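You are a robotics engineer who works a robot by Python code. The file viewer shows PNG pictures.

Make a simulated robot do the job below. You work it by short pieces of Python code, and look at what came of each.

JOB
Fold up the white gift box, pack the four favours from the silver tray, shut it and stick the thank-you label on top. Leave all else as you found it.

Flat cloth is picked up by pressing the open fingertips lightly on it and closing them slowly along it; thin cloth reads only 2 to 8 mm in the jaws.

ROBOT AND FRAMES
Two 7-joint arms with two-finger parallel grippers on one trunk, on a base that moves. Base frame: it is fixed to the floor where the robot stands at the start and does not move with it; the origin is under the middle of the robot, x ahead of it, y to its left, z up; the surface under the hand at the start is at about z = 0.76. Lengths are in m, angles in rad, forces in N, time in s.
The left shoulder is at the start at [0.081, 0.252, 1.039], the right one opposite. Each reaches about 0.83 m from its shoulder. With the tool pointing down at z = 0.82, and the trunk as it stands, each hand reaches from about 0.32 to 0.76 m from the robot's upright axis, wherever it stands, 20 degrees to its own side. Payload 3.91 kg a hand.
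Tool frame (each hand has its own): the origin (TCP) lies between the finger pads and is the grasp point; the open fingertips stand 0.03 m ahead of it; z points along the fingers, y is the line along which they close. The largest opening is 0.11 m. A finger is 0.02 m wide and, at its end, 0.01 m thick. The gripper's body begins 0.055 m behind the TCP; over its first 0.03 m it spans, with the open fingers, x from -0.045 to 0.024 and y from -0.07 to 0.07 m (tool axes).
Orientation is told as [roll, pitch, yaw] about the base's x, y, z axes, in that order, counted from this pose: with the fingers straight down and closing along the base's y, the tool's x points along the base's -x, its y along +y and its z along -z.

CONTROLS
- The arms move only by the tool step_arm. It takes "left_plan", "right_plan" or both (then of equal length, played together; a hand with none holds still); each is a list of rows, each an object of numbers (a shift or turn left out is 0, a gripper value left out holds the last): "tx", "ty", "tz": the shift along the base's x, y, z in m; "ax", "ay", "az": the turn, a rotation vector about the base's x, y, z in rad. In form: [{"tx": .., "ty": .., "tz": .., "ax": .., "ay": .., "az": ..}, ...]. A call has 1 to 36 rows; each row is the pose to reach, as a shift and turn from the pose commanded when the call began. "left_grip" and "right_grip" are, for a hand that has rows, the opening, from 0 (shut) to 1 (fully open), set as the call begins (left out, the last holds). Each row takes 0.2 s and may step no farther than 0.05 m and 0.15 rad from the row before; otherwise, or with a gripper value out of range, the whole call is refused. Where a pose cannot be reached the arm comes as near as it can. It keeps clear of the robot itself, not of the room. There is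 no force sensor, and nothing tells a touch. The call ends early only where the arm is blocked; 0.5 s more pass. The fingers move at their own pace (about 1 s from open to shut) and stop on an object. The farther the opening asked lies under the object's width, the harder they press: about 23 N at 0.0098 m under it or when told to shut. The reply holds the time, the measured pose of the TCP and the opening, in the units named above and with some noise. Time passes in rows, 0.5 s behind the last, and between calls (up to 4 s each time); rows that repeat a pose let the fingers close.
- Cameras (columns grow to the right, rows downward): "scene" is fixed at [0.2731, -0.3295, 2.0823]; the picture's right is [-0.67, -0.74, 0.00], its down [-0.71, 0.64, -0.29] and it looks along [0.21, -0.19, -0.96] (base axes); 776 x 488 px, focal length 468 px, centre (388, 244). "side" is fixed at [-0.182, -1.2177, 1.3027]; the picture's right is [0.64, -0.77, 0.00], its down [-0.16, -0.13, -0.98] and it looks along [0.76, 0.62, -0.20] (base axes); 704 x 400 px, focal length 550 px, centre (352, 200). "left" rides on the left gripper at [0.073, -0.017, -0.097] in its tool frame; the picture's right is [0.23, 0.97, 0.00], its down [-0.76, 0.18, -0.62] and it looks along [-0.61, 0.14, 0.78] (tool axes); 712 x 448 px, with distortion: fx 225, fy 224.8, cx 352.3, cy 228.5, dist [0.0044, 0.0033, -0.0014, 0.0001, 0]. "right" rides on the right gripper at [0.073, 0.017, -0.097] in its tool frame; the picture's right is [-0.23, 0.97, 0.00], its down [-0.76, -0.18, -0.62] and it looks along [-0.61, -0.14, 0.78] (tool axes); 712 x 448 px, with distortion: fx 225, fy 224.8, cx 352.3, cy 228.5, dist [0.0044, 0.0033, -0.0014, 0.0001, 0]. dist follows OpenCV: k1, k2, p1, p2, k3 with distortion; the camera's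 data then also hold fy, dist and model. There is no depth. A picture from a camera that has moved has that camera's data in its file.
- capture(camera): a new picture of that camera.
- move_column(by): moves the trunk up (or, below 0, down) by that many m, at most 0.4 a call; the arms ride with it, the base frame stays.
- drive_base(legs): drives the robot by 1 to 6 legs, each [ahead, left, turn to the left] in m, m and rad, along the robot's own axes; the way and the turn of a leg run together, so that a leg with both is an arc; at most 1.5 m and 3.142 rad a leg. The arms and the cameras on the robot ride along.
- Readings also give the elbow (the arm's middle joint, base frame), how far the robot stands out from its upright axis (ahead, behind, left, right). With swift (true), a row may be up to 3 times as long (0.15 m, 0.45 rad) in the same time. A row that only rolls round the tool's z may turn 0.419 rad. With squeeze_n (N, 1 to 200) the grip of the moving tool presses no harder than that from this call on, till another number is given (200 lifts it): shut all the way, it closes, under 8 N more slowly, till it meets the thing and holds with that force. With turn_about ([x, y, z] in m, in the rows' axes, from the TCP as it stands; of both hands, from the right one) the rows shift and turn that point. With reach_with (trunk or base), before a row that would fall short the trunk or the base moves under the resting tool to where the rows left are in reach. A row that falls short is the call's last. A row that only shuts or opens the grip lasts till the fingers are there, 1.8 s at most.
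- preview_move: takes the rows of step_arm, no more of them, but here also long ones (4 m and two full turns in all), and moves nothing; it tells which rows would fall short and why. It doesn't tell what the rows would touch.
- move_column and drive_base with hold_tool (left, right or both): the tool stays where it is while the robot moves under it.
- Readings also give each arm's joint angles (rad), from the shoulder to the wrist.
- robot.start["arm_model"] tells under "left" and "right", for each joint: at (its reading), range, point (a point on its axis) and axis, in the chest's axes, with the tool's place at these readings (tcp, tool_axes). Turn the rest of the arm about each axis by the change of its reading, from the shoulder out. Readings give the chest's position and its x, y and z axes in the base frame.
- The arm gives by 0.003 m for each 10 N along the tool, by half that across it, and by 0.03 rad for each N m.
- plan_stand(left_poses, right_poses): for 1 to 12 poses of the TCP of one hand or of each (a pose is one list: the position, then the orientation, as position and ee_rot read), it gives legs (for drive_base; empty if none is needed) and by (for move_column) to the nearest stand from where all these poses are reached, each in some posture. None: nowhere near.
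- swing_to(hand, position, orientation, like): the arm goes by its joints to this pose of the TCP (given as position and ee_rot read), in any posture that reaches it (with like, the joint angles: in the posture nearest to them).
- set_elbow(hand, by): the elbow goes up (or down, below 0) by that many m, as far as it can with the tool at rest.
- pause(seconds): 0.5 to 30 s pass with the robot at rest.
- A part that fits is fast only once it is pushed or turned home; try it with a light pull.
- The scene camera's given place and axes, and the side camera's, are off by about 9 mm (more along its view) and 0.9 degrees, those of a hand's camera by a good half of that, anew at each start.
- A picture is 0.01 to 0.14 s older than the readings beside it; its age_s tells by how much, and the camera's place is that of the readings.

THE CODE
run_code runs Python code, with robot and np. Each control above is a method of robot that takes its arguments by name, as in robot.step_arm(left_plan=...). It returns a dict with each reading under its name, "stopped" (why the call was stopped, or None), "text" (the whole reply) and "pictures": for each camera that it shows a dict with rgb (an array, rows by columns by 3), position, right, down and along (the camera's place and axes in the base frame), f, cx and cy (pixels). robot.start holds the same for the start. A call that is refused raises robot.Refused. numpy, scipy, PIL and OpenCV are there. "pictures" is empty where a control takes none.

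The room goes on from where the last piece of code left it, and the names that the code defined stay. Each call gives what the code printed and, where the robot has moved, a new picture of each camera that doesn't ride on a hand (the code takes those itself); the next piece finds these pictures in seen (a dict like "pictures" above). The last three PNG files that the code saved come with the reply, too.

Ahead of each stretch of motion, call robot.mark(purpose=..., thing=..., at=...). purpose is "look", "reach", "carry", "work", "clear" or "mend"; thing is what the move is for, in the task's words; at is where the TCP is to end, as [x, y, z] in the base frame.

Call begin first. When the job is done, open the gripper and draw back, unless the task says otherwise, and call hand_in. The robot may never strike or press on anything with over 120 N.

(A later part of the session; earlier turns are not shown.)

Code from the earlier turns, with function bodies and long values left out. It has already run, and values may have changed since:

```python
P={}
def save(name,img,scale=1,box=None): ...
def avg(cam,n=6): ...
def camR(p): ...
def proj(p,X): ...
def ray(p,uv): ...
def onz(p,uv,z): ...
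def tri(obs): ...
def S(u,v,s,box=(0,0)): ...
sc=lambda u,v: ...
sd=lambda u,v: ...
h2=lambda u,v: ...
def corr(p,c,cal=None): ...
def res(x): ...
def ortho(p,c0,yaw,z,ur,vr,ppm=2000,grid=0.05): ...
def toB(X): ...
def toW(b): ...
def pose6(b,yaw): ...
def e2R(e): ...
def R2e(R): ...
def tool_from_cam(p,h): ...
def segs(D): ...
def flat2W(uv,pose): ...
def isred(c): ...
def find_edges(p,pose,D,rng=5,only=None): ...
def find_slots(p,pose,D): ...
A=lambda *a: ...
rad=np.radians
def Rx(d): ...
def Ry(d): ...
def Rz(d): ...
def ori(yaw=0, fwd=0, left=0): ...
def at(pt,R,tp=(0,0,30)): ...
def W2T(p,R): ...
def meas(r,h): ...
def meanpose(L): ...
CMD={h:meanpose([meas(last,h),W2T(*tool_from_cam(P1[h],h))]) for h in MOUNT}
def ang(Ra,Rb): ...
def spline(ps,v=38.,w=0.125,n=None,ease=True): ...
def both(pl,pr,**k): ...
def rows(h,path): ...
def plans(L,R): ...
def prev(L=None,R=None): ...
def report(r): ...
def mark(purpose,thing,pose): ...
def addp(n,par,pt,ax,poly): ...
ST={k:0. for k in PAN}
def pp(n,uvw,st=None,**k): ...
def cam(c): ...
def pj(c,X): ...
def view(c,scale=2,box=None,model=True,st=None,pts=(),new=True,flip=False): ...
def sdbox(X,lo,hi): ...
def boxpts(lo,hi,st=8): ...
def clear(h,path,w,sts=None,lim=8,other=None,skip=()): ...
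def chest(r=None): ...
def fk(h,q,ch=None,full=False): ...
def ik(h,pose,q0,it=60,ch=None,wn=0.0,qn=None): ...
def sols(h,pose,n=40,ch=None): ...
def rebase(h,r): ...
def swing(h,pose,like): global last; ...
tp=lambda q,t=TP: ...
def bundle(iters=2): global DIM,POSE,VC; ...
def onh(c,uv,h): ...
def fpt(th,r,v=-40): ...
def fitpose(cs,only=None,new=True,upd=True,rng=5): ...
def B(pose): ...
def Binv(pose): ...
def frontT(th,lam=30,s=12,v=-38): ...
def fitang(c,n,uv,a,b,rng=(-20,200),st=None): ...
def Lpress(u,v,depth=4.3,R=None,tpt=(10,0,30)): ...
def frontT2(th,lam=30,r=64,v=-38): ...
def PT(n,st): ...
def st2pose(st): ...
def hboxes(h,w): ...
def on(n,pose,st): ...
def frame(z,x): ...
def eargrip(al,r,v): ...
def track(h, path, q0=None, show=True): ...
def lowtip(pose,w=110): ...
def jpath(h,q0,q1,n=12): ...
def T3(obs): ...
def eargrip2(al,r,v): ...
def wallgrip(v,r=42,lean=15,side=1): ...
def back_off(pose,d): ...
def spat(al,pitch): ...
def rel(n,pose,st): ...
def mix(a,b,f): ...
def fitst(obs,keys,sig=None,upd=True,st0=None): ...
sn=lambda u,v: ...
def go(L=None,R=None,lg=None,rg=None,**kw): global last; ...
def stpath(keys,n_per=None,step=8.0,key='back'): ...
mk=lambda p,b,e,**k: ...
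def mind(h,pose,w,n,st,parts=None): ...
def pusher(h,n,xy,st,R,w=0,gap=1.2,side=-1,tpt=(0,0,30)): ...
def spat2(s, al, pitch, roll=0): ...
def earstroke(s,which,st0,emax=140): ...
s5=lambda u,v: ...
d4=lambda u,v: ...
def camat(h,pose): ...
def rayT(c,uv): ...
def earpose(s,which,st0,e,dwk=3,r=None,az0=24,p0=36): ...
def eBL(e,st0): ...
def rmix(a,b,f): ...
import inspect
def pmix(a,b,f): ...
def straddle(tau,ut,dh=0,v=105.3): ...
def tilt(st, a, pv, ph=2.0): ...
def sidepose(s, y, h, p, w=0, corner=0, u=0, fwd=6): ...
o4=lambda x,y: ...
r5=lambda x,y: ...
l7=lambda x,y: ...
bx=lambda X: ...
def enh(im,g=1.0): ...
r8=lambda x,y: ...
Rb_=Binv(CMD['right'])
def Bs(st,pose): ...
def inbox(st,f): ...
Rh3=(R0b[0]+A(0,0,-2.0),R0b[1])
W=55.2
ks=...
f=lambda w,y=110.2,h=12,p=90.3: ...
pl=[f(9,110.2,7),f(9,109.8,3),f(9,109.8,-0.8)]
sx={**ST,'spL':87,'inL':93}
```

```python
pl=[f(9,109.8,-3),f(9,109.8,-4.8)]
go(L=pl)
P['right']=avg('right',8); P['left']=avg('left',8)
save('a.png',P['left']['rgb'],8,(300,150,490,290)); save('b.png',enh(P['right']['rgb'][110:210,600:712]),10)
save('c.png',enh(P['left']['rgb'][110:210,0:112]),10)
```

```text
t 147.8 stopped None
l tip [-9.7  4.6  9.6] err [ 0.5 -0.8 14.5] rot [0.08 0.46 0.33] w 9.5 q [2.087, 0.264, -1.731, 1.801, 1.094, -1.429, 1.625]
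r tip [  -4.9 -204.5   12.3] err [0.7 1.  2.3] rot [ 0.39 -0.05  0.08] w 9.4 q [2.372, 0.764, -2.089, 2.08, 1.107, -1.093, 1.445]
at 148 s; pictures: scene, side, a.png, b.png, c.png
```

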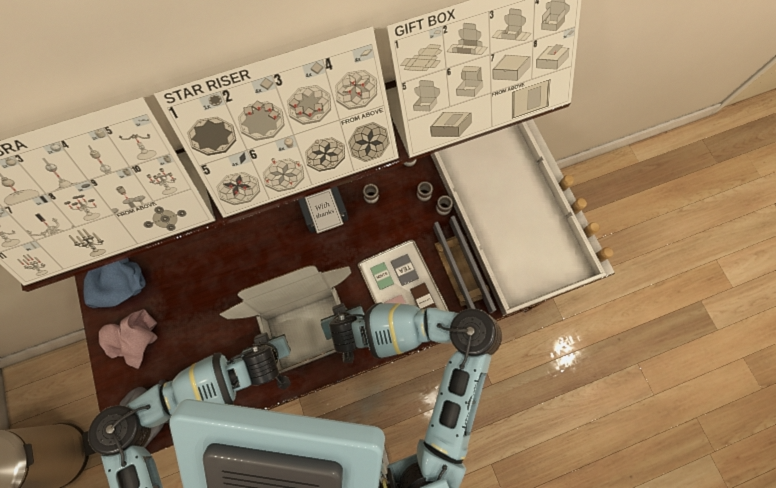

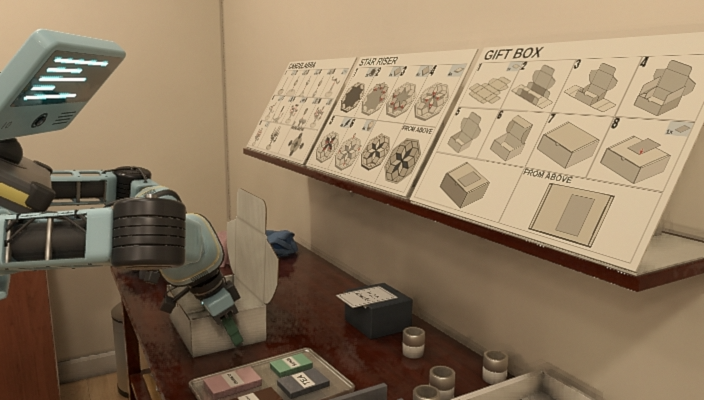

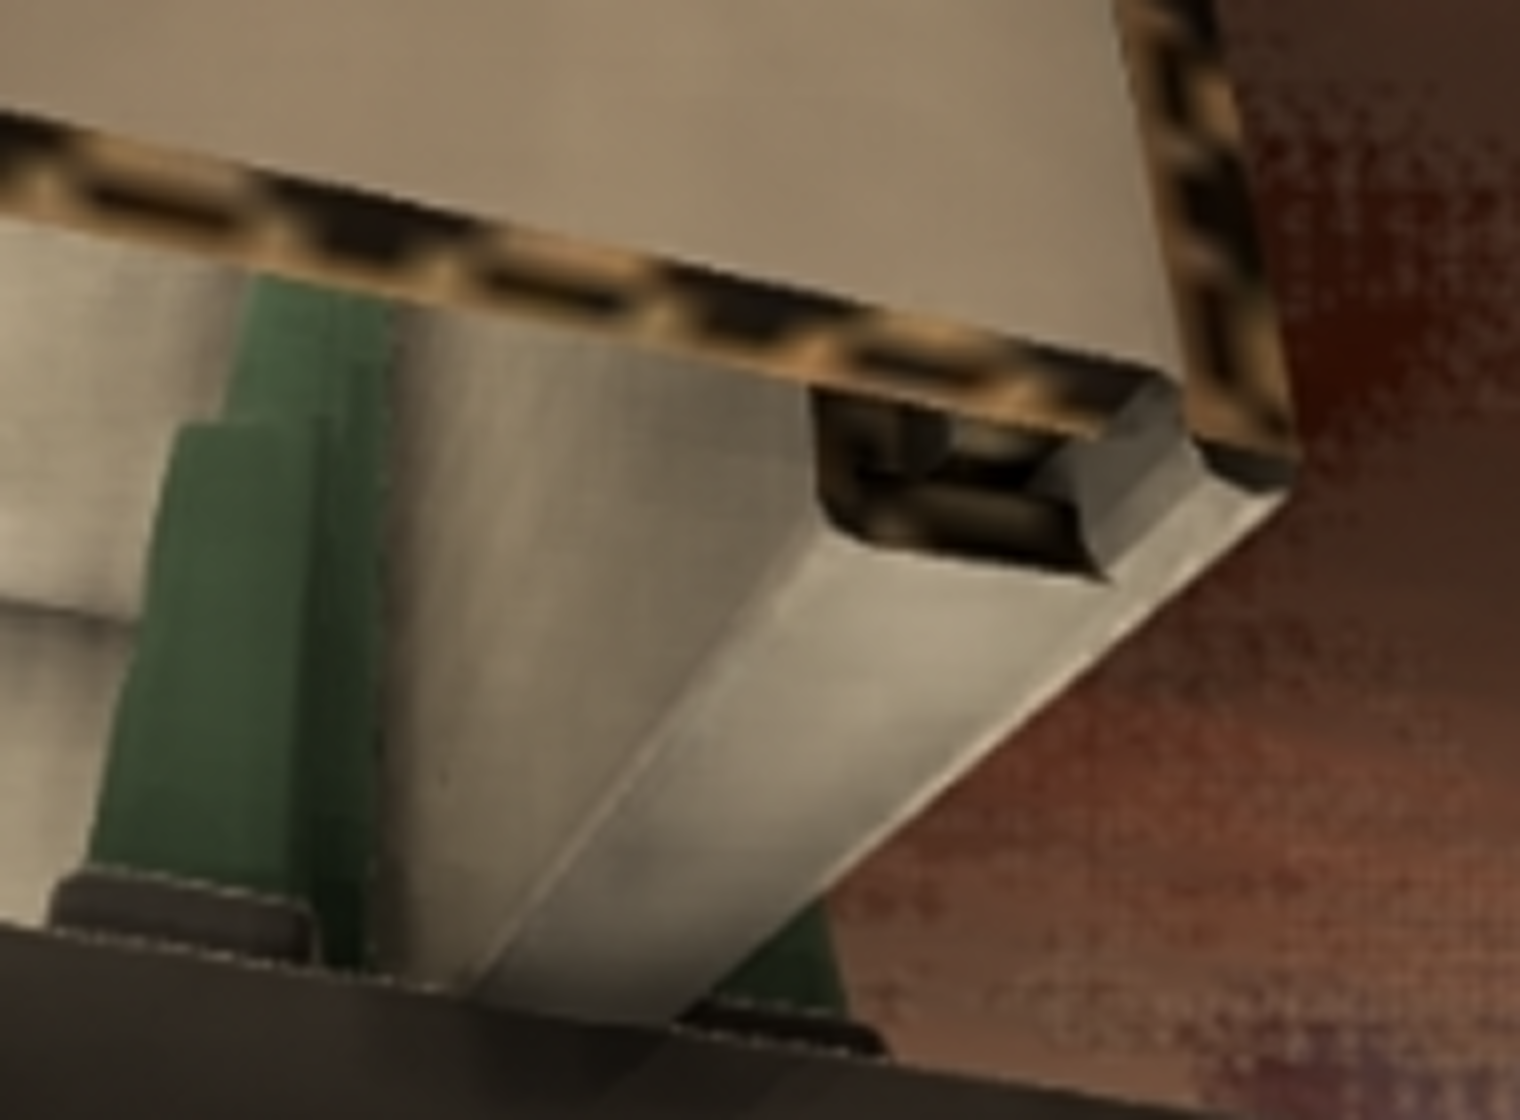

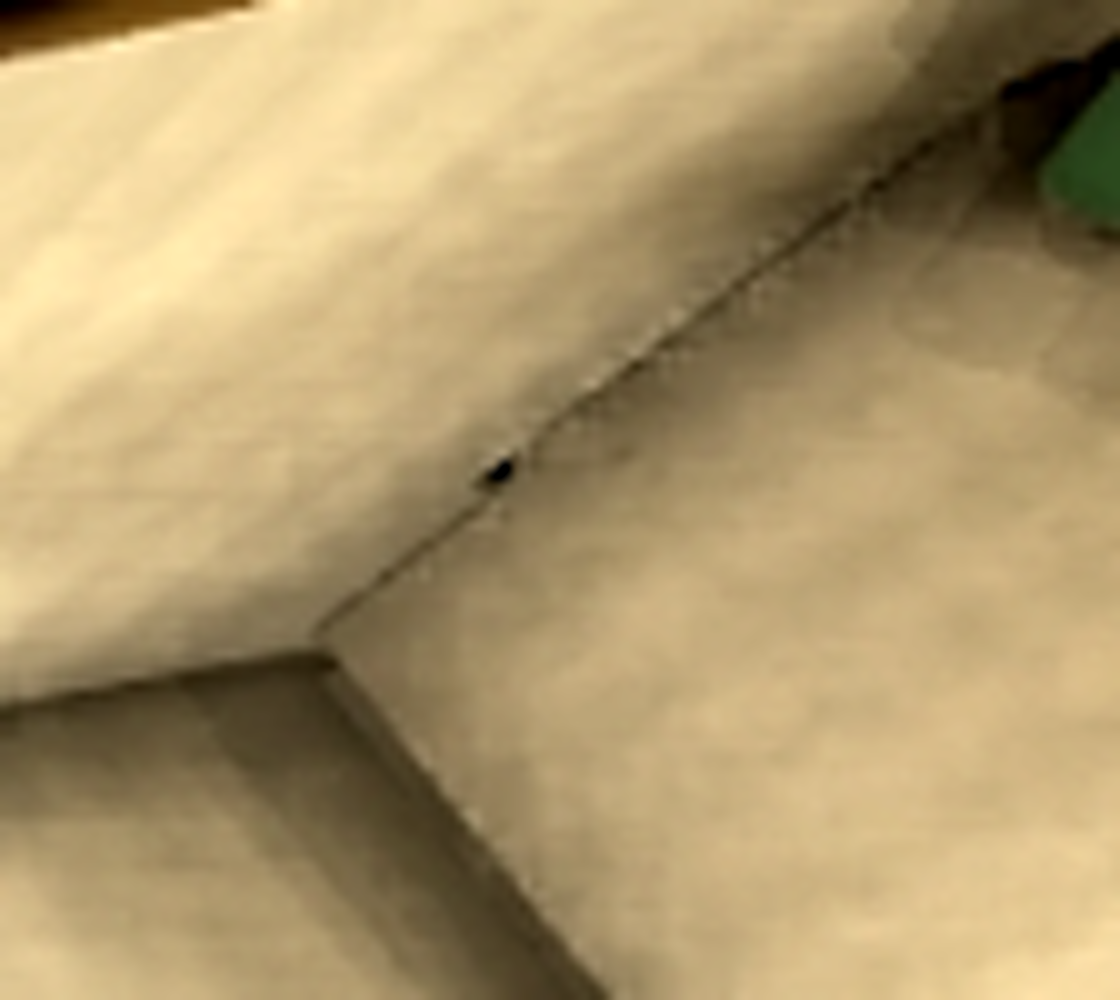

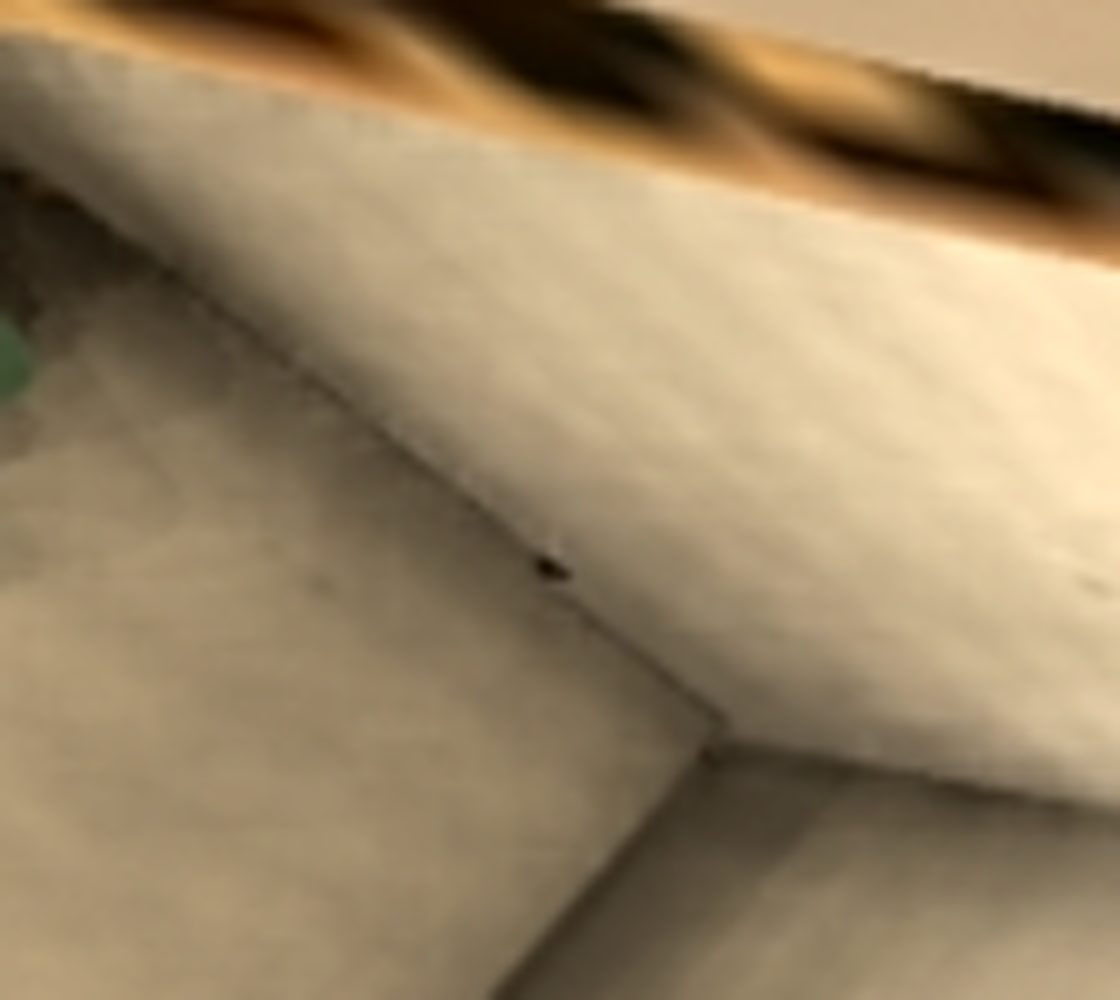

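```python
P['right']=avg('right',6); r_before=P['right']['rgb'].copy()
r0=CMD['right']; print(tp(r0,(0,0,30)))
pr=[(r0[0]+A(0,0.5,-d),r0[1]) for d in (5,10,14)]
pl=[f(9,109.6,2),f(9,109.4,9),f(9,109.4,12.5)]
mark('work','white gift box: press the right tabs home, check the left',pr[-1])
go(L=pl,R=pr,lg=22,rg=0,squeeze_n=10)
P['right']=avg('right',8); P['left']=avg('left',8)
save('a.png',np.vstack([r_before[170:230,215:315],P['right']['rgb'][170:230,215:315]]),10)
save('b.png',np.hstack([enh(P['left']['rgb'][110:210,0:112]),enh(P['right']['rgb'][110:210,600:712])]),7)
save('c.png',P['left']['rgb'],8,(300,150,490,290))
```

```text
[  -5.6393 -205.6603    9.9529]
t 149.7 stopped None
l tip [-9.6  4.2 11.8] err [ 0.3 -0.8 -0.7] rot [ 0.14 -0.02  0.1 ] w 22.4 q [2.089, 0.264, -1.728, 1.806, 1.089, -1.435, 1.623]
r tip [  -6.2 -205.3    9.8] err [-0.3 -0.3 13.9] rot [0.2  0.5  0.04] w 9.3 q [2.363, 0.759, -2.082, 2.072, 1.114, -1.1, 1.44]
at 150 s; pictures: scene, side, a.png, b.png, c.png
```

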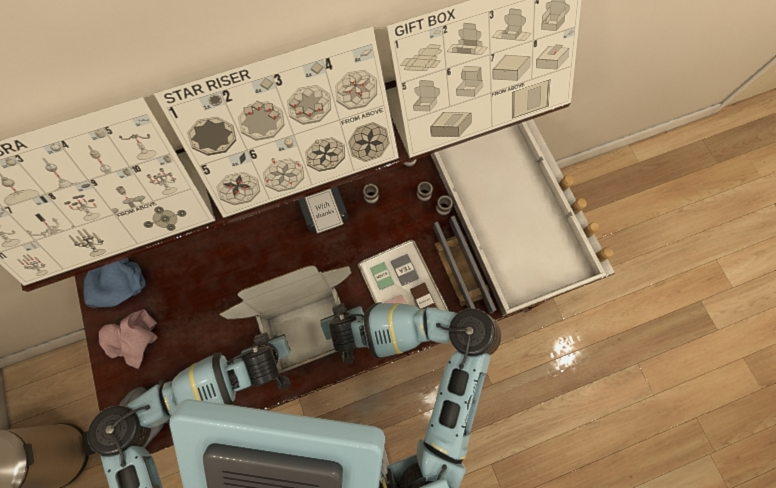

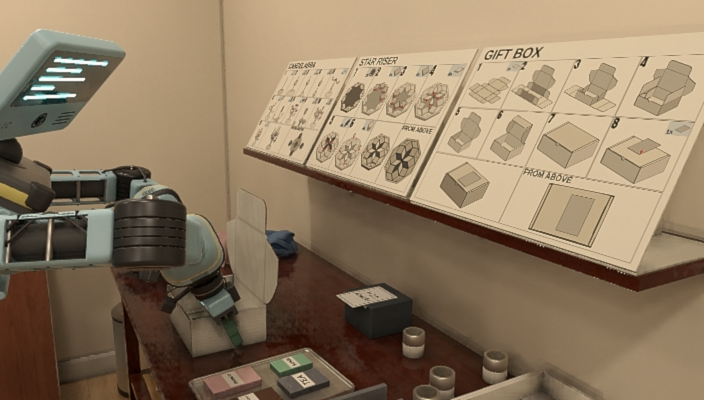

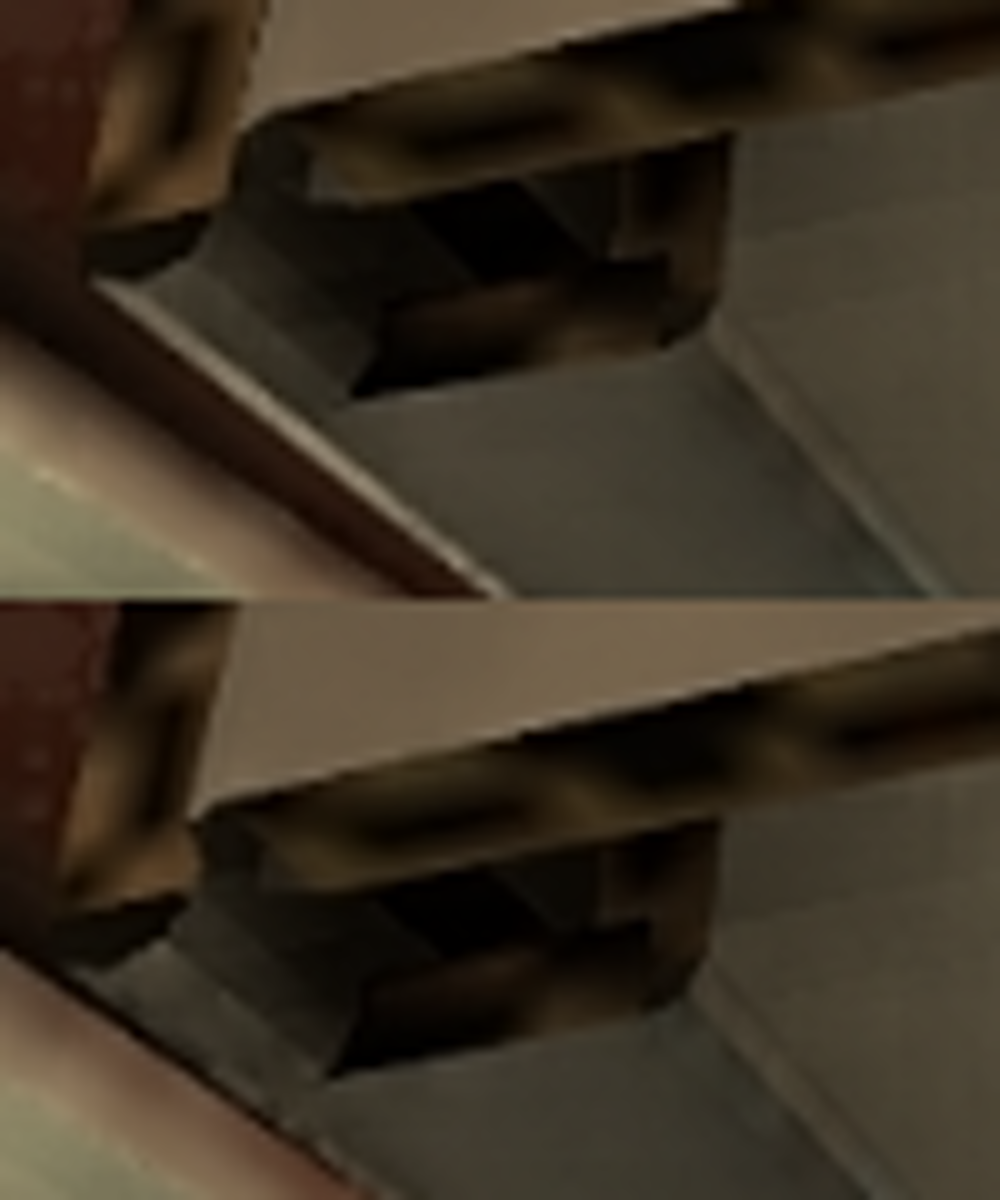

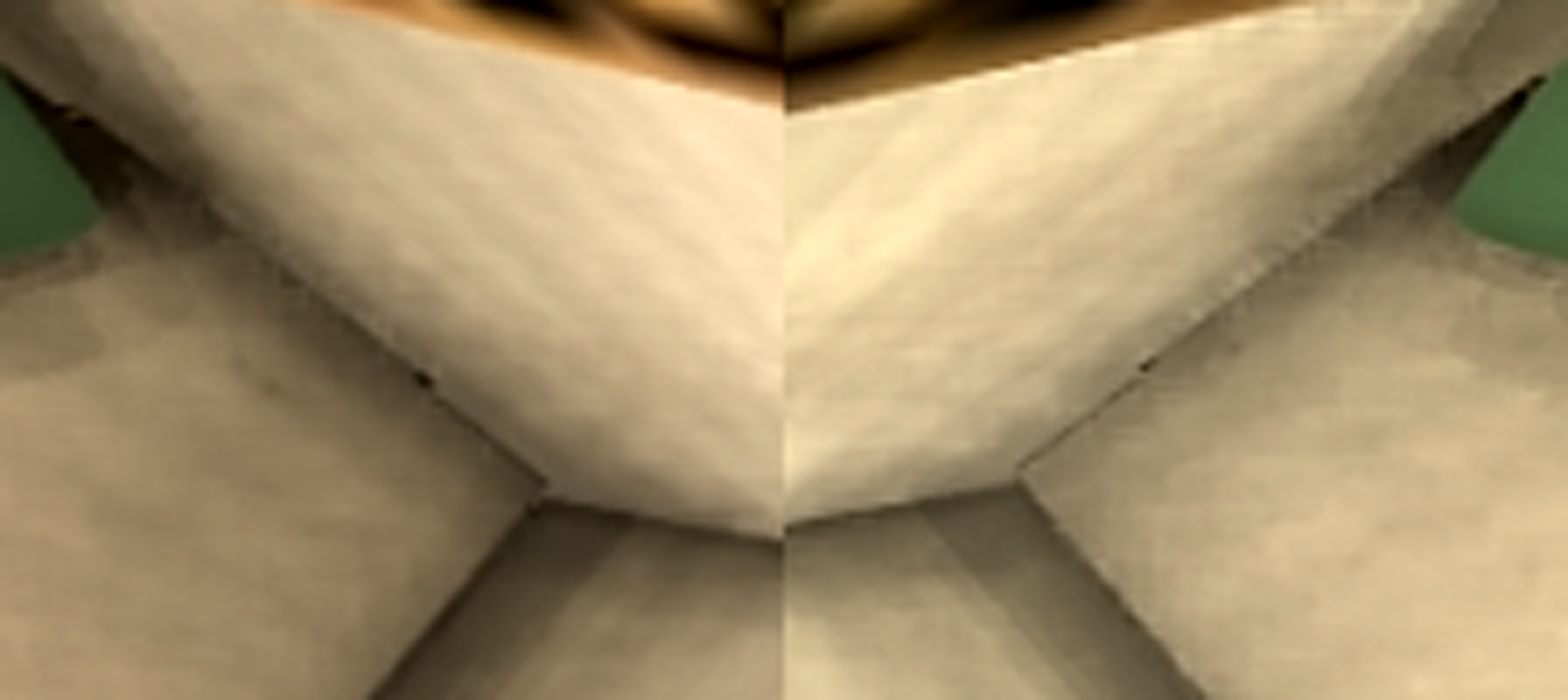

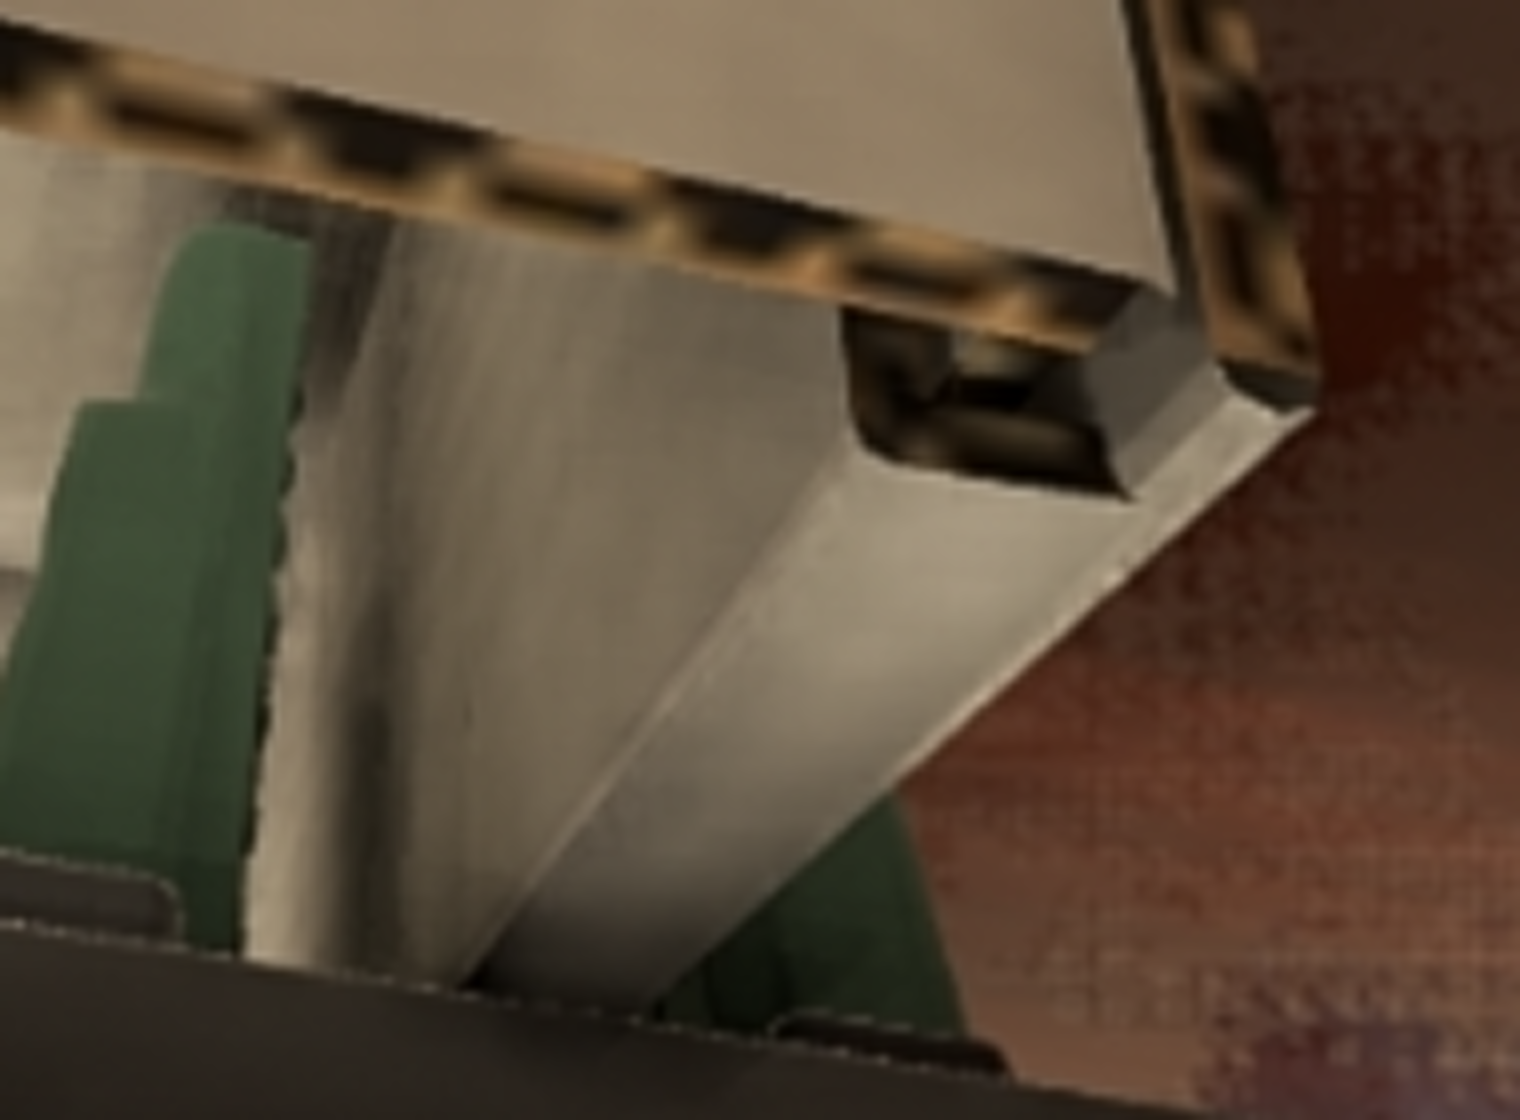

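```python
ST.update(outL=90,spL=87,inL=93)
def flapgrip(s,r=90,d=50,eta=38):
    e=rad(eta); return at((155+r,s*(97+d),0),frame((-np.cos(e),-s*np.sin(e),0),(-np.sin(e),s*np.cos(e),0)))
GFL=flapgrip(1); GFR=flapgrip(-1,r=92,d=48,eta=25)
for du in (-22,25):
    s0={**ST,'du':du}
    sts=[{**s0,'flapL':g,'flapR':g,'lid':l,'back':b} for g,l,b in [(0,0,87.5),(25,0,87.5),(50,0,87.5),(75,2,87.5),(94,6,88),(94,20,89),(93,33,90),(92,45,90)]]
    pl=[on('flapL',GFL,s) for s in sts]; pr=[on('flapR',GFR,s) for s in sts]
    print('du',du)
    track('left',spline([CMD['left'],pl[0]]),show=False)
    ql=track('left',pl,q0=track('left',spline([CMD['left'],pl[0]]),show=False)[-1]); qr=track('right',pr,q0=track('right',spline([CMD['right'],pr[0]]),show=False)[-1])
clear('left',pl,2.3,sts,other=(pr,2.3),lim=25,skip=('flapL',)); clear('right',pr,2.3,sts,lim=25,skip=('flapR',))
```

```text
du -22
[ 2.13  0.54 -1.38  1.4   1.99 -1.27 -0.72] err 0.0 wrist [ 69. 182. 343.] elbow [-150.  393.  290.]
[ 2.23  0.65 -1.51  1.76  1.7  -1.02 -0.01] err 0.0 wrist [ -9. 165. 346.] elbow [-169.  427.  314.]
[ 2.35  0.6  -1.63  1.96  1.34 -1.07  0.78] err 0.0 wrist [-72. 116. 349.] elbow [-164.  411.  346.]
[ 2.4   0.41 -1.67  2.    1.14 -1.35  1.43] err 0.0 wrist [-119.   45.  344.] elbow [-143.  352.  366.]
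[ 2.42  0.21 -1.71  1.95  1.08 -1.58  1.84] err 0.0 wrist [-146.  -16.  329.] elbow [-132.  289.  374.]
[ 2.43  0.13 -1.87  2.12  0.81 -1.69  2.13] err 0.0 wrist [-205.  -16.  268.] elbow [-130.  264.  375.]
[ 2.4   0.01 -2.06  2.19  0.56 -1.87  2.35] err 0.0 wrist [-244.  -13.  200.] elbow [-127.  224.  360.]
[ 2.39 -0.17 -2.28  2.15  0.45 -2.01  2.55] err 0.0 wrist [-263.   -9.  135.] elbow [-134.  171.  350.]
[ 2.38  0.78 -1.71  1.32  2.12 -1.45 -1.04] err 0.0 wrist [  71. -338.  371.] elbow [-208. -467.  345.]
[ 2.47  0.91 -1.78  1.63  1.99 -1.25 -0.46] err 0.0 wrist [  11. -325.  373.] elbow [-243. -499.  355.]
[ 2.56  0.94 -1.84  1.86  1.77 -1.16  0.2 ] err 0.0 wrist [ -37. -288.  375.] elbow [-256. -506.  369.]
[ 2.61  0.87 -1.88  2.02  1.53 -1.21  0.89] err 0.0 wrist [ -76. -234.  372.] elbow [-245. -491.  386.]
[ 2.61  0.78 -1.88  2.11  1.36 -1.32  1.42] err 0.0 wrist [-103. -187.  360.] elbow [-226. -468.  395.]
[ 2.55  0.83 -1.93  2.38  0.93 -1.37  1.72] err 0.0 wrist [-172. -187.  309.] elbow [-232. -483.  375.]
[ 2.22  0.87 -1.82  2.51  0.44 -1.57  1.78] err 8.0 wrist [-214. -187.  247.] elbow [-224. -491.  298.]
[ 1.68  0.88 -1.58  2.51 -0.12 -1.65  1.6 ] err 16.8 wrist [-237. -185.  178.] elbow [-251. -493.  184.]
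du 25
[ 2.13  0.41 -1.36  1.11  2.   -1.35 -0.87] err 0.0 wrist [116. 182. 343.] elbow [-135.  354.  291.]
[ 2.2   0.57 -1.48  1.54  1.75 -1.06 -0.16] err 0.0 wrist [ 38. 165. 346.] elbow [-155.  403.  308.]
[ 2.33  0.55 -1.63  1.77  1.4  -1.03  0.63] err 0.0 wrist [-25. 116. 349.] elbow [-156.  396.  341.]
[ 2.39  0.38 -1.69  1.84  1.16 -1.27  1.31] err 0.0 wrist [-72.  45. 344.] elbow [-141.  345.  363.]
[ 2.41  0.21 -1.73  1.8   1.06 -1.5   1.72] err 0.0 wrist [-99. -16. 329.] elbow [-130.  289.  369.]
[ 2.41  0.17 -1.88  1.99  0.76 -1.59  2.02] err 0.0 wrist [-158.  -16.  268.] elbow [-128.  275.  366.]
[ 2.37  0.08 -2.05  2.07  0.49 -1.75  2.23] err 0.0 wrist [-197.  -13.  200.] elbow [-124.  247.  350.]
[ 2.29 -0.02 -2.21  2.05  0.26 -1.91  2.34] err 0.0 wrist [-216.   -9.  135.] elbow [-121.  218.  320.]
[ 2.36  0.62 -1.72  1.02  2.15 -1.51 -1.18] err 0.0 wrist [ 118. -338.  371.] elbow [-177. -425.  345.]
[ 2.45  0.78 -1.8   1.4   2.04 -1.26 -0.58] err 0.0 wrist [  58. -325.  373.] elbow [-214. -470.  358.]
[ 2.55  0.83 -1.89  1.66  1.84 -1.13  0.08] err 0.0 wrist [  10. -288.  375.] elbow [-231. -481.  377.]
[ 2.63  0.78 -1.96  1.83  1.59 -1.14  0.78] err 0.0 wrist [ -29. -234.  372.] elbow [-227. -468.  398.]
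[ 2.64  0.7  -1.97  1.93  1.4  -1.22  1.32] err 0.0 wrist [ -56. -187.  360.] elbow [-214. -448.  407.]
[ 2.59  0.78 -2.01  2.22  0.95 -1.24  1.66] err 0.0 wrist [-125. -187.  309.] elbow [-224. -469.  388.]
[ 2.46  0.8  -2.07  2.39  0.48 -1.38  1.89] err 0.0 wrist [-175. -190.  247.] elbow [-219. -477.  352.]
[ 2.3   0.79 -2.16  2.43  0.06 -1.53  1.99] err 0.0 wrist [-204. -192.  186.] elbow [-209. -475.  310.]
clear left {('tip+', 'eFL'): (21.7, 7), ('tip+', 'outL'): (17.3, 7), ('tip+', 'spL'): (16.9, 7), ('tip+', 'inL'): (16.9, 7), ('fin+', 'front'): (22.8, 7), ('fin+', 'eFL'): (22.3, 7), ('fin+', 'outL'): (19.0, 7), ('fin+', 'spL'): (18.8, 7), ('fin+', 'inL'): (18.8, 7), ('tip-', 'eFL'): (24.7, 7), ('tip-', 'outL'): (22.8, 7), ('tip-', 'spL'): (18.9, 7), ('tip-', 'inL'): (18.9, 7), ('fin-', 'front'): (23.1, 7), ('fin-', 'outL'): (24.7, 7), ('fin-', 'spL'): (21.0, 7), ('fin-', 'inL'): (21.0, 7), ('cam', 'table'): (22.7, 7)}
clear right {('tip+', 'spR'): (22.0, 7), ('tip+', 'inR'): (22.0, 7), ('tip-', 'eFR'): (24.8, 7), ('tip-', 'outR'): (20.6, 7), ('tip-', 'spR'): (20.3, 7), ('tip-', 'inR'): (20.3, 7)}
at 150 s; pictures: none, as the robot has not moved
```

```python
P['scene']=avg('scene',10); P['side']=avg('side',10)
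save('a.png',P['scene']['rgb'],10,(350,235,460,335)); save('b.png',P['side']['rgb'],8,(180,335,370,400))
```

```text
at 150 s; pictures: a.png, b.png
```

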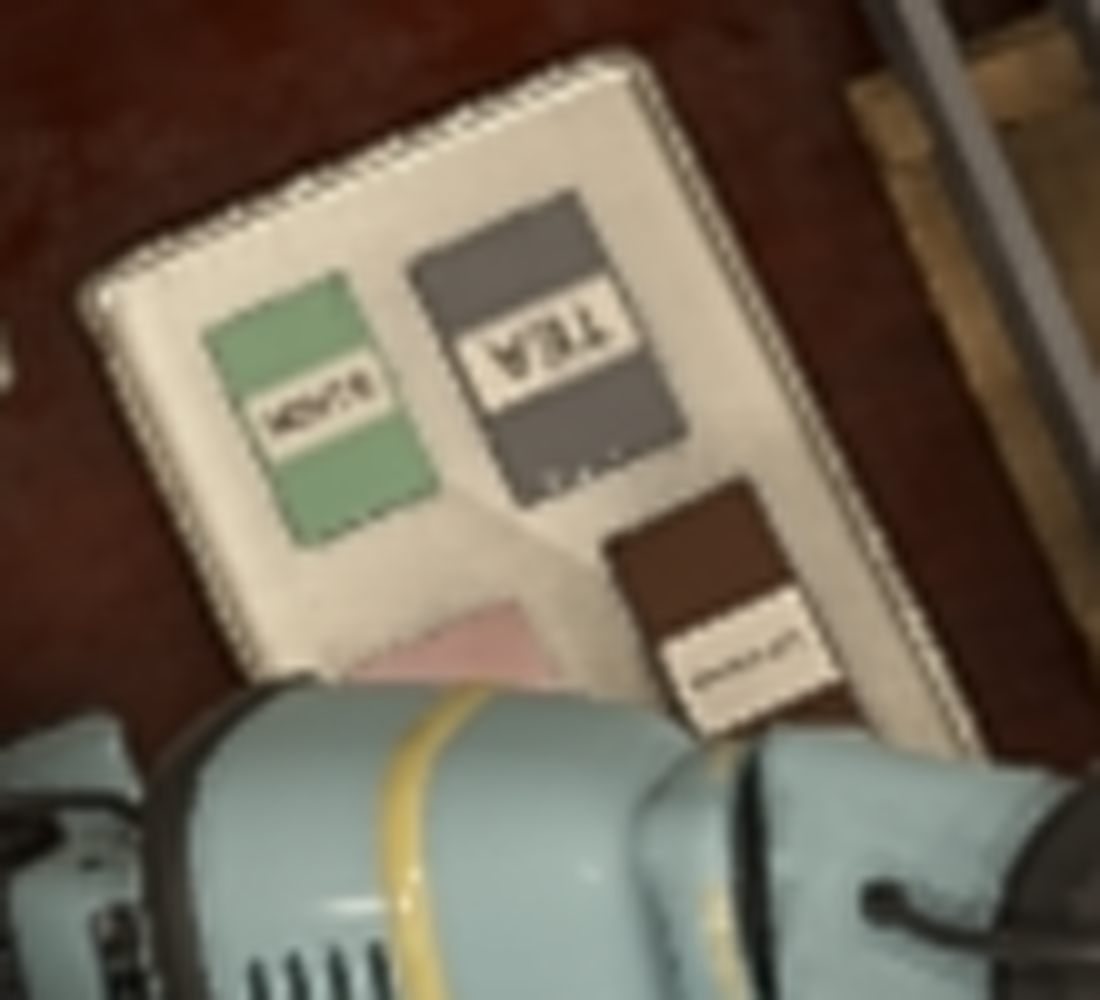

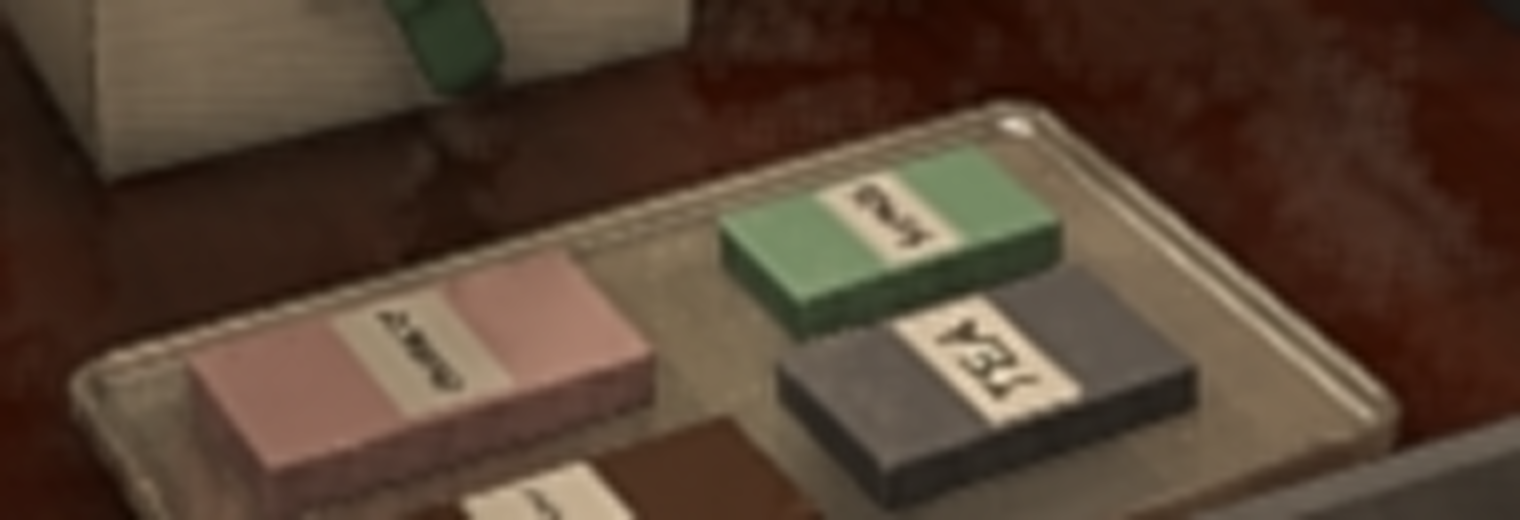

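```python
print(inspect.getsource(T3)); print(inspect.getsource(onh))
sc_=lambda x,y:S(x,y,10,(350,235)); sd_=lambda x,y:S(x,y,8,(180,335))
pairs={'mints':[((203,328),(978,146)),((342,268),(1061,215)),((440,488),(801,303)),((302,552),(722,217))],
'tea':[((412,262),(1078,262)),((577,188),(1197,364)),((690,434),(888,467)),((528,508),(780,360))]}
for n,ps_ in pairs.items():
    for a,b in ps_: print(n,T3([('scene',sc_(*a)),('side',sd_(*b))]))
print('alm',T3([('scene',sc_(517,600)),('side',sd_(656,351))]))
print('choc',T3([('scene',sc_(605,543)),('side',sd_(730,415))]))
for h in (16,18,20):
    print(h,[np.round(onh('side',sd_(*p),h)).tolist() for p in [(190,354),(562,245),(656,351),(272,470)]])
```

```text
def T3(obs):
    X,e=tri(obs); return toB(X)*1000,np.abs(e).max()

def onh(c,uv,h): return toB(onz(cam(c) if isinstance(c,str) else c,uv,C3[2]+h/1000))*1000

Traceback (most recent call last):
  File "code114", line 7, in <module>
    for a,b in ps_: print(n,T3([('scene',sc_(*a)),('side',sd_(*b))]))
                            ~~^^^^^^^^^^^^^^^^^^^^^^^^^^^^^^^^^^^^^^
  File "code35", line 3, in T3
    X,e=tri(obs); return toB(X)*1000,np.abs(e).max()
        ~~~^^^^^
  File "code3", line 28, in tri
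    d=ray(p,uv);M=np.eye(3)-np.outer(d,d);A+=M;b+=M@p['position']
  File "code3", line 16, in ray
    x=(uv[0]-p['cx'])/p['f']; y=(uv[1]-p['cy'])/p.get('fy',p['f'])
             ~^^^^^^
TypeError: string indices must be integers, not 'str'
at 150 s; pictures: none, as the robot has not moved
```

```python
TT=lambda *o:(lambda r:(np.round(r[0],1).tolist(),round(float(r[1]),1)))(T3([(cam(c) if isinstance(c,str) else c,uv) for c,uv in o]))
for n,ps_ in pairs.items():
    for a,b in ps_: print(n,TT(('scene',sc_(*a)),('side',sd_(*b))))
print('alm',TT(('scene',sc_(517,600)),('side',sd_(656,351))))
print('choc',TT(('scene',sc_(605,543)),('side',sd_(730,415))))
for h in (16,18,20):
    print(h,[np.round(onh('side',sd_(*p),h)).tolist() for p in [(190,354),(562,245),(656,351),(272,470)]])
print([np.round(onh('scene',sc_(*p),16)).tolist() for p in [(605,543),(750,472),(840,677),(700,738)]])
```

```text
mints ([87.3, -322.6, 14.9], 0.2)
mints ([89.4, -366.0, 16.5], 0.2)
mints ([20.4, -369.9, 13.7], 0.6)
mints ([17.1, -326.8, 15.5], 0.8)
tea ([84.4, -385.6, 15.1], 0.2)
tea ([88.5, -438.3, 14.5], 0.3)
tea ([10.4, -442.4, 13.5], 0.8)
tea ([6.3, -391.3, 14.0], 0.7)
alm ([-18.0, -378.5, 16.6], 0.5)
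choc ([-11.5, -407.8, 14.3], 0.3)
16 [[-109.0, -329.0, 16.0], [-19.0, -322.0, 16.0], [-17.0, -378.0, 16.0], [-106.0, -384.0, 16.0]]
18 [[-110.0, -333.0, 18.0], [-21.0, -326.0, 18.0], [-18.0, -381.0, 18.0], [-107.0, -387.0, 18.0]]
20 [[-111.0, -336.0, 20.0], [-22.0, -329.0, 20.0], [-19.0, -384.0, 20.0], [-108.0, -391.0, 20.0]]
[[-12.0, -407.0, 16.0], [-8.0, -453.0, 16.0], [-71.0, -455.0, 16.0], [-73.0, -412.0, 16.0]]
at 150 s; pictures: none, as the robot has not moved
```

```python
GFL=flapgrip(1); GFR=flapgrip(-1,r=90,d=49,eta=35)
ST.update(back=87.5,front=88)
ST3={**ST,'du':38}
Lf=on('flapL',GFL,ST3); Lfp=back_off(Lf,62)
l0=CMD['left']; l1=(l0[0]+A(-4,0,80),l0[1])
l2=at(tp(l1,(0,0,30))+A(45,55,75),pmix(l0,Lfp,0.5)[1])
pl=spline([l0,l1,l2,Lfp],v=40); n=len(pl); print(n)
Rw0=Bs(ST,Rb_); Rw0=(Rw0[0]+A(0,0,-2.0),Rw0[1]); print(tp(Rw0,(0,0,30)))
sh=[(0,-7),(0,0),(2,2.5),(14,2.5),(32,2.5),(50,2.5),(59,1.5),(60,0)]
pr=[(Rw0[0]+A(a,0,b),Rw0[1]) for a,b in sh]
stl=[{**ST,'du':ST['du']+sh[min(i,len(sh)-1)][0]} for i in range(n)]
prx=pr+[pr[-1]]*(n-len(pr))
for p in pl: print(np.round(tp(p,(0,0,30))))
clear('left',pl,22,stl,other=(prx,9),lim=16)
q=track('left',pl)
prev(L=pl,R=pr)
```

```text
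17
[  -5.6393 -205.6603    9.9529]
[-12.   5.  37.]
[-14.   5.  77.]
[-14.   5. 100.]
[-11.   8. 115.]
[ -5.  16. 128.]
[  2.  27. 139.]
[ 10.  39. 148.]
[ 19.  50. 156.]
[ 28.  58. 164.]
[ 37.  63. 173.]
[ 48.  68. 182.]
[ 60.  72. 190.]
[ 74.  76. 198.]
[ 89.  80. 205.]
[105.  83. 212.]
[118.  84. 216.]
[124.  85. 218.]
clear left {('tip+', 'eFL'): (10.8, 0), ('tip+', 'eBL'): (10.7, 0), ('tip+', 'outL'): (7.3, 0), ('tip+', 'spL'): (7.4, 1), ('tip+', 'inL'): (13.7, 0), ('fin+', 'eFL'): (10.7, 0), ('fin+', 'eBL'): (10.7, 0), ('fin+', 'outL'): (7.2, 0), ('fin+', 'spL'): (7.2, 0), ('fin+', 'inL'): (13.7, 0), ('tip-', 'eFL'): (11.1, 0), ('tip-', 'eBL'): (11.1, 0), ('tip-', 'outL'): (14.6, 1), ('tip-', 'spL'): (8.1, 1), ('tip-', 'inL'): (8.1, 0), ('fin-', 'eFL'): (11.2, 0), ('fin-', 'eBL'): (11.2, 0), ('fin-', 'outL'): (14.7, 0), ('fin-', 'spL'): (8.3, 0), ('fin-', 'inL'): (8.2, 0)}
[ 2.13  0.27 -1.7   1.83  1.14 -1.46  1.62] err 0.0 wrist [-94.   4. 241.] elbow [-123.  309.  281.]
[ 2.2   0.28 -1.66  1.85  1.22 -1.5   1.61] err 0.0 wrist [-96.   4. 281.] elbow [-124.  310.  305.]
[ 2.25  0.3  -1.63  1.86  1.26 -1.5   1.55] err 0.0 wrist [-97.   9. 303.] elbow [-126.  316.  320.]
[ 2.27  0.35 -1.62  1.89  1.28 -1.44  1.43] err 0.0 wrist [-95.  26. 318.] elbow [-131.  333.  327.]
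[ 2.28  0.41 -1.6   1.92  1.3  -1.39  1.28] err 0.0 wrist [-90.  48. 329.] elbow [-137.  353.  330.]
[ 2.28  0.48 -1.57  1.93  1.33 -1.34  1.12] err 0.0 wrist [-81.  72. 337.] elbow [-144.  374.  329.]
[ 2.27  0.54 -1.55  1.92  1.37 -1.28  0.94] err 0.0 wrist [-69.  97. 344.] elbow [-153.  394.  327.]
[ 2.26  0.59 -1.53  1.9   1.43 -1.23  0.75] err 0.0 wrist [-56. 121. 350.] elbow [-160.  410.  324.]
[ 2.25  0.63 -1.5   1.86  1.5  -1.2   0.55] err 0.0 wrist [-41. 141. 356.] elbow [-166.  421.  321.]
[ 2.24  0.65 -1.47  1.8   1.58 -1.18  0.35] err 0.0 wrist [-24. 157. 363.] elbow [-169.  426.  318.]
[ 2.22  0.65 -1.44  1.73  1.67 -1.18  0.14] err 0.0 wrist [ -4. 172. 369.] elbow [-169.  427.  315.]
[ 2.21  0.64 -1.41  1.63  1.75 -1.2  -0.07] err 0.0 wrist [ 18. 185. 374.] elbow [-167.  424.  311.]
[ 2.19  0.62 -1.37  1.52  1.83 -1.24 -0.28] err 0.0 wrist [ 43. 197. 379.] elbow [-163.  416.  309.]
[ 2.18  0.57 -1.34  1.38  1.9  -1.31 -0.49] err 0.0 wrist [ 70. 207. 384.] elbow [-156.  403.  307.]
[ 2.18  0.51 -1.31  1.21  1.96 -1.39 -0.7 ] err 0.0 wrist [ 98. 215. 388.] elbow [-147.  384.  308.]
[ 2.19  0.45 -1.3   1.06  2.   -1.46 -0.86] err 0.0 wrist [121. 219. 390.] elbow [-139.  365.  310.]
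[ 2.2   0.41 -1.3   0.97  2.01 -1.49 -0.94] err 0.0 wrist [132. 221. 391.] elbow [-135.  354.  313.]
preview: every row is in reach
at 150 s; pictures: scene, side
```

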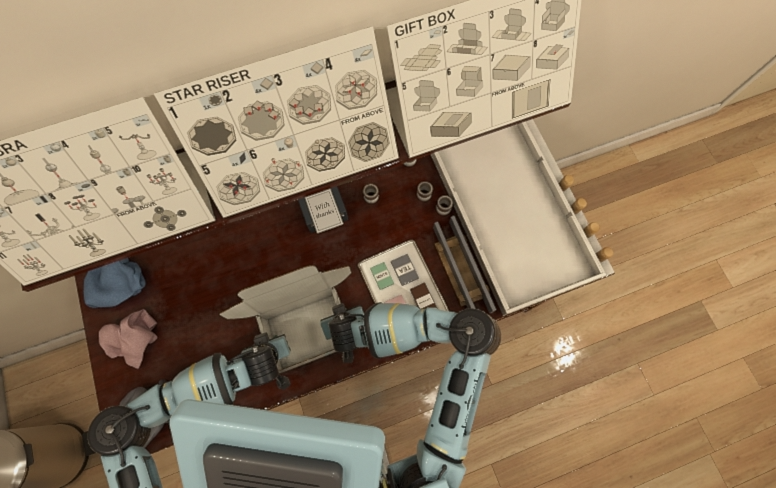

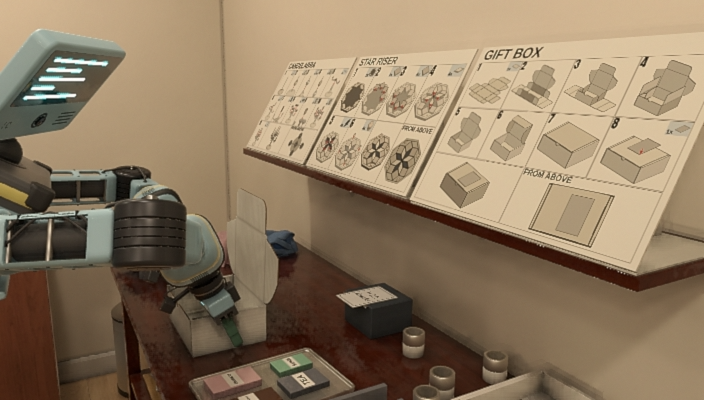

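```python
pts=[A(215,v,h) for v in range(-700,520,40) for h in (310,335)]
save('a.png',view('scene',scale=2,model=False,pts=pts,new=False)); save('b.png',view('side',scale=2,model=False,pts=pts,new=False))
```

```text
at 150 s; pictures: a.png, b.png
```

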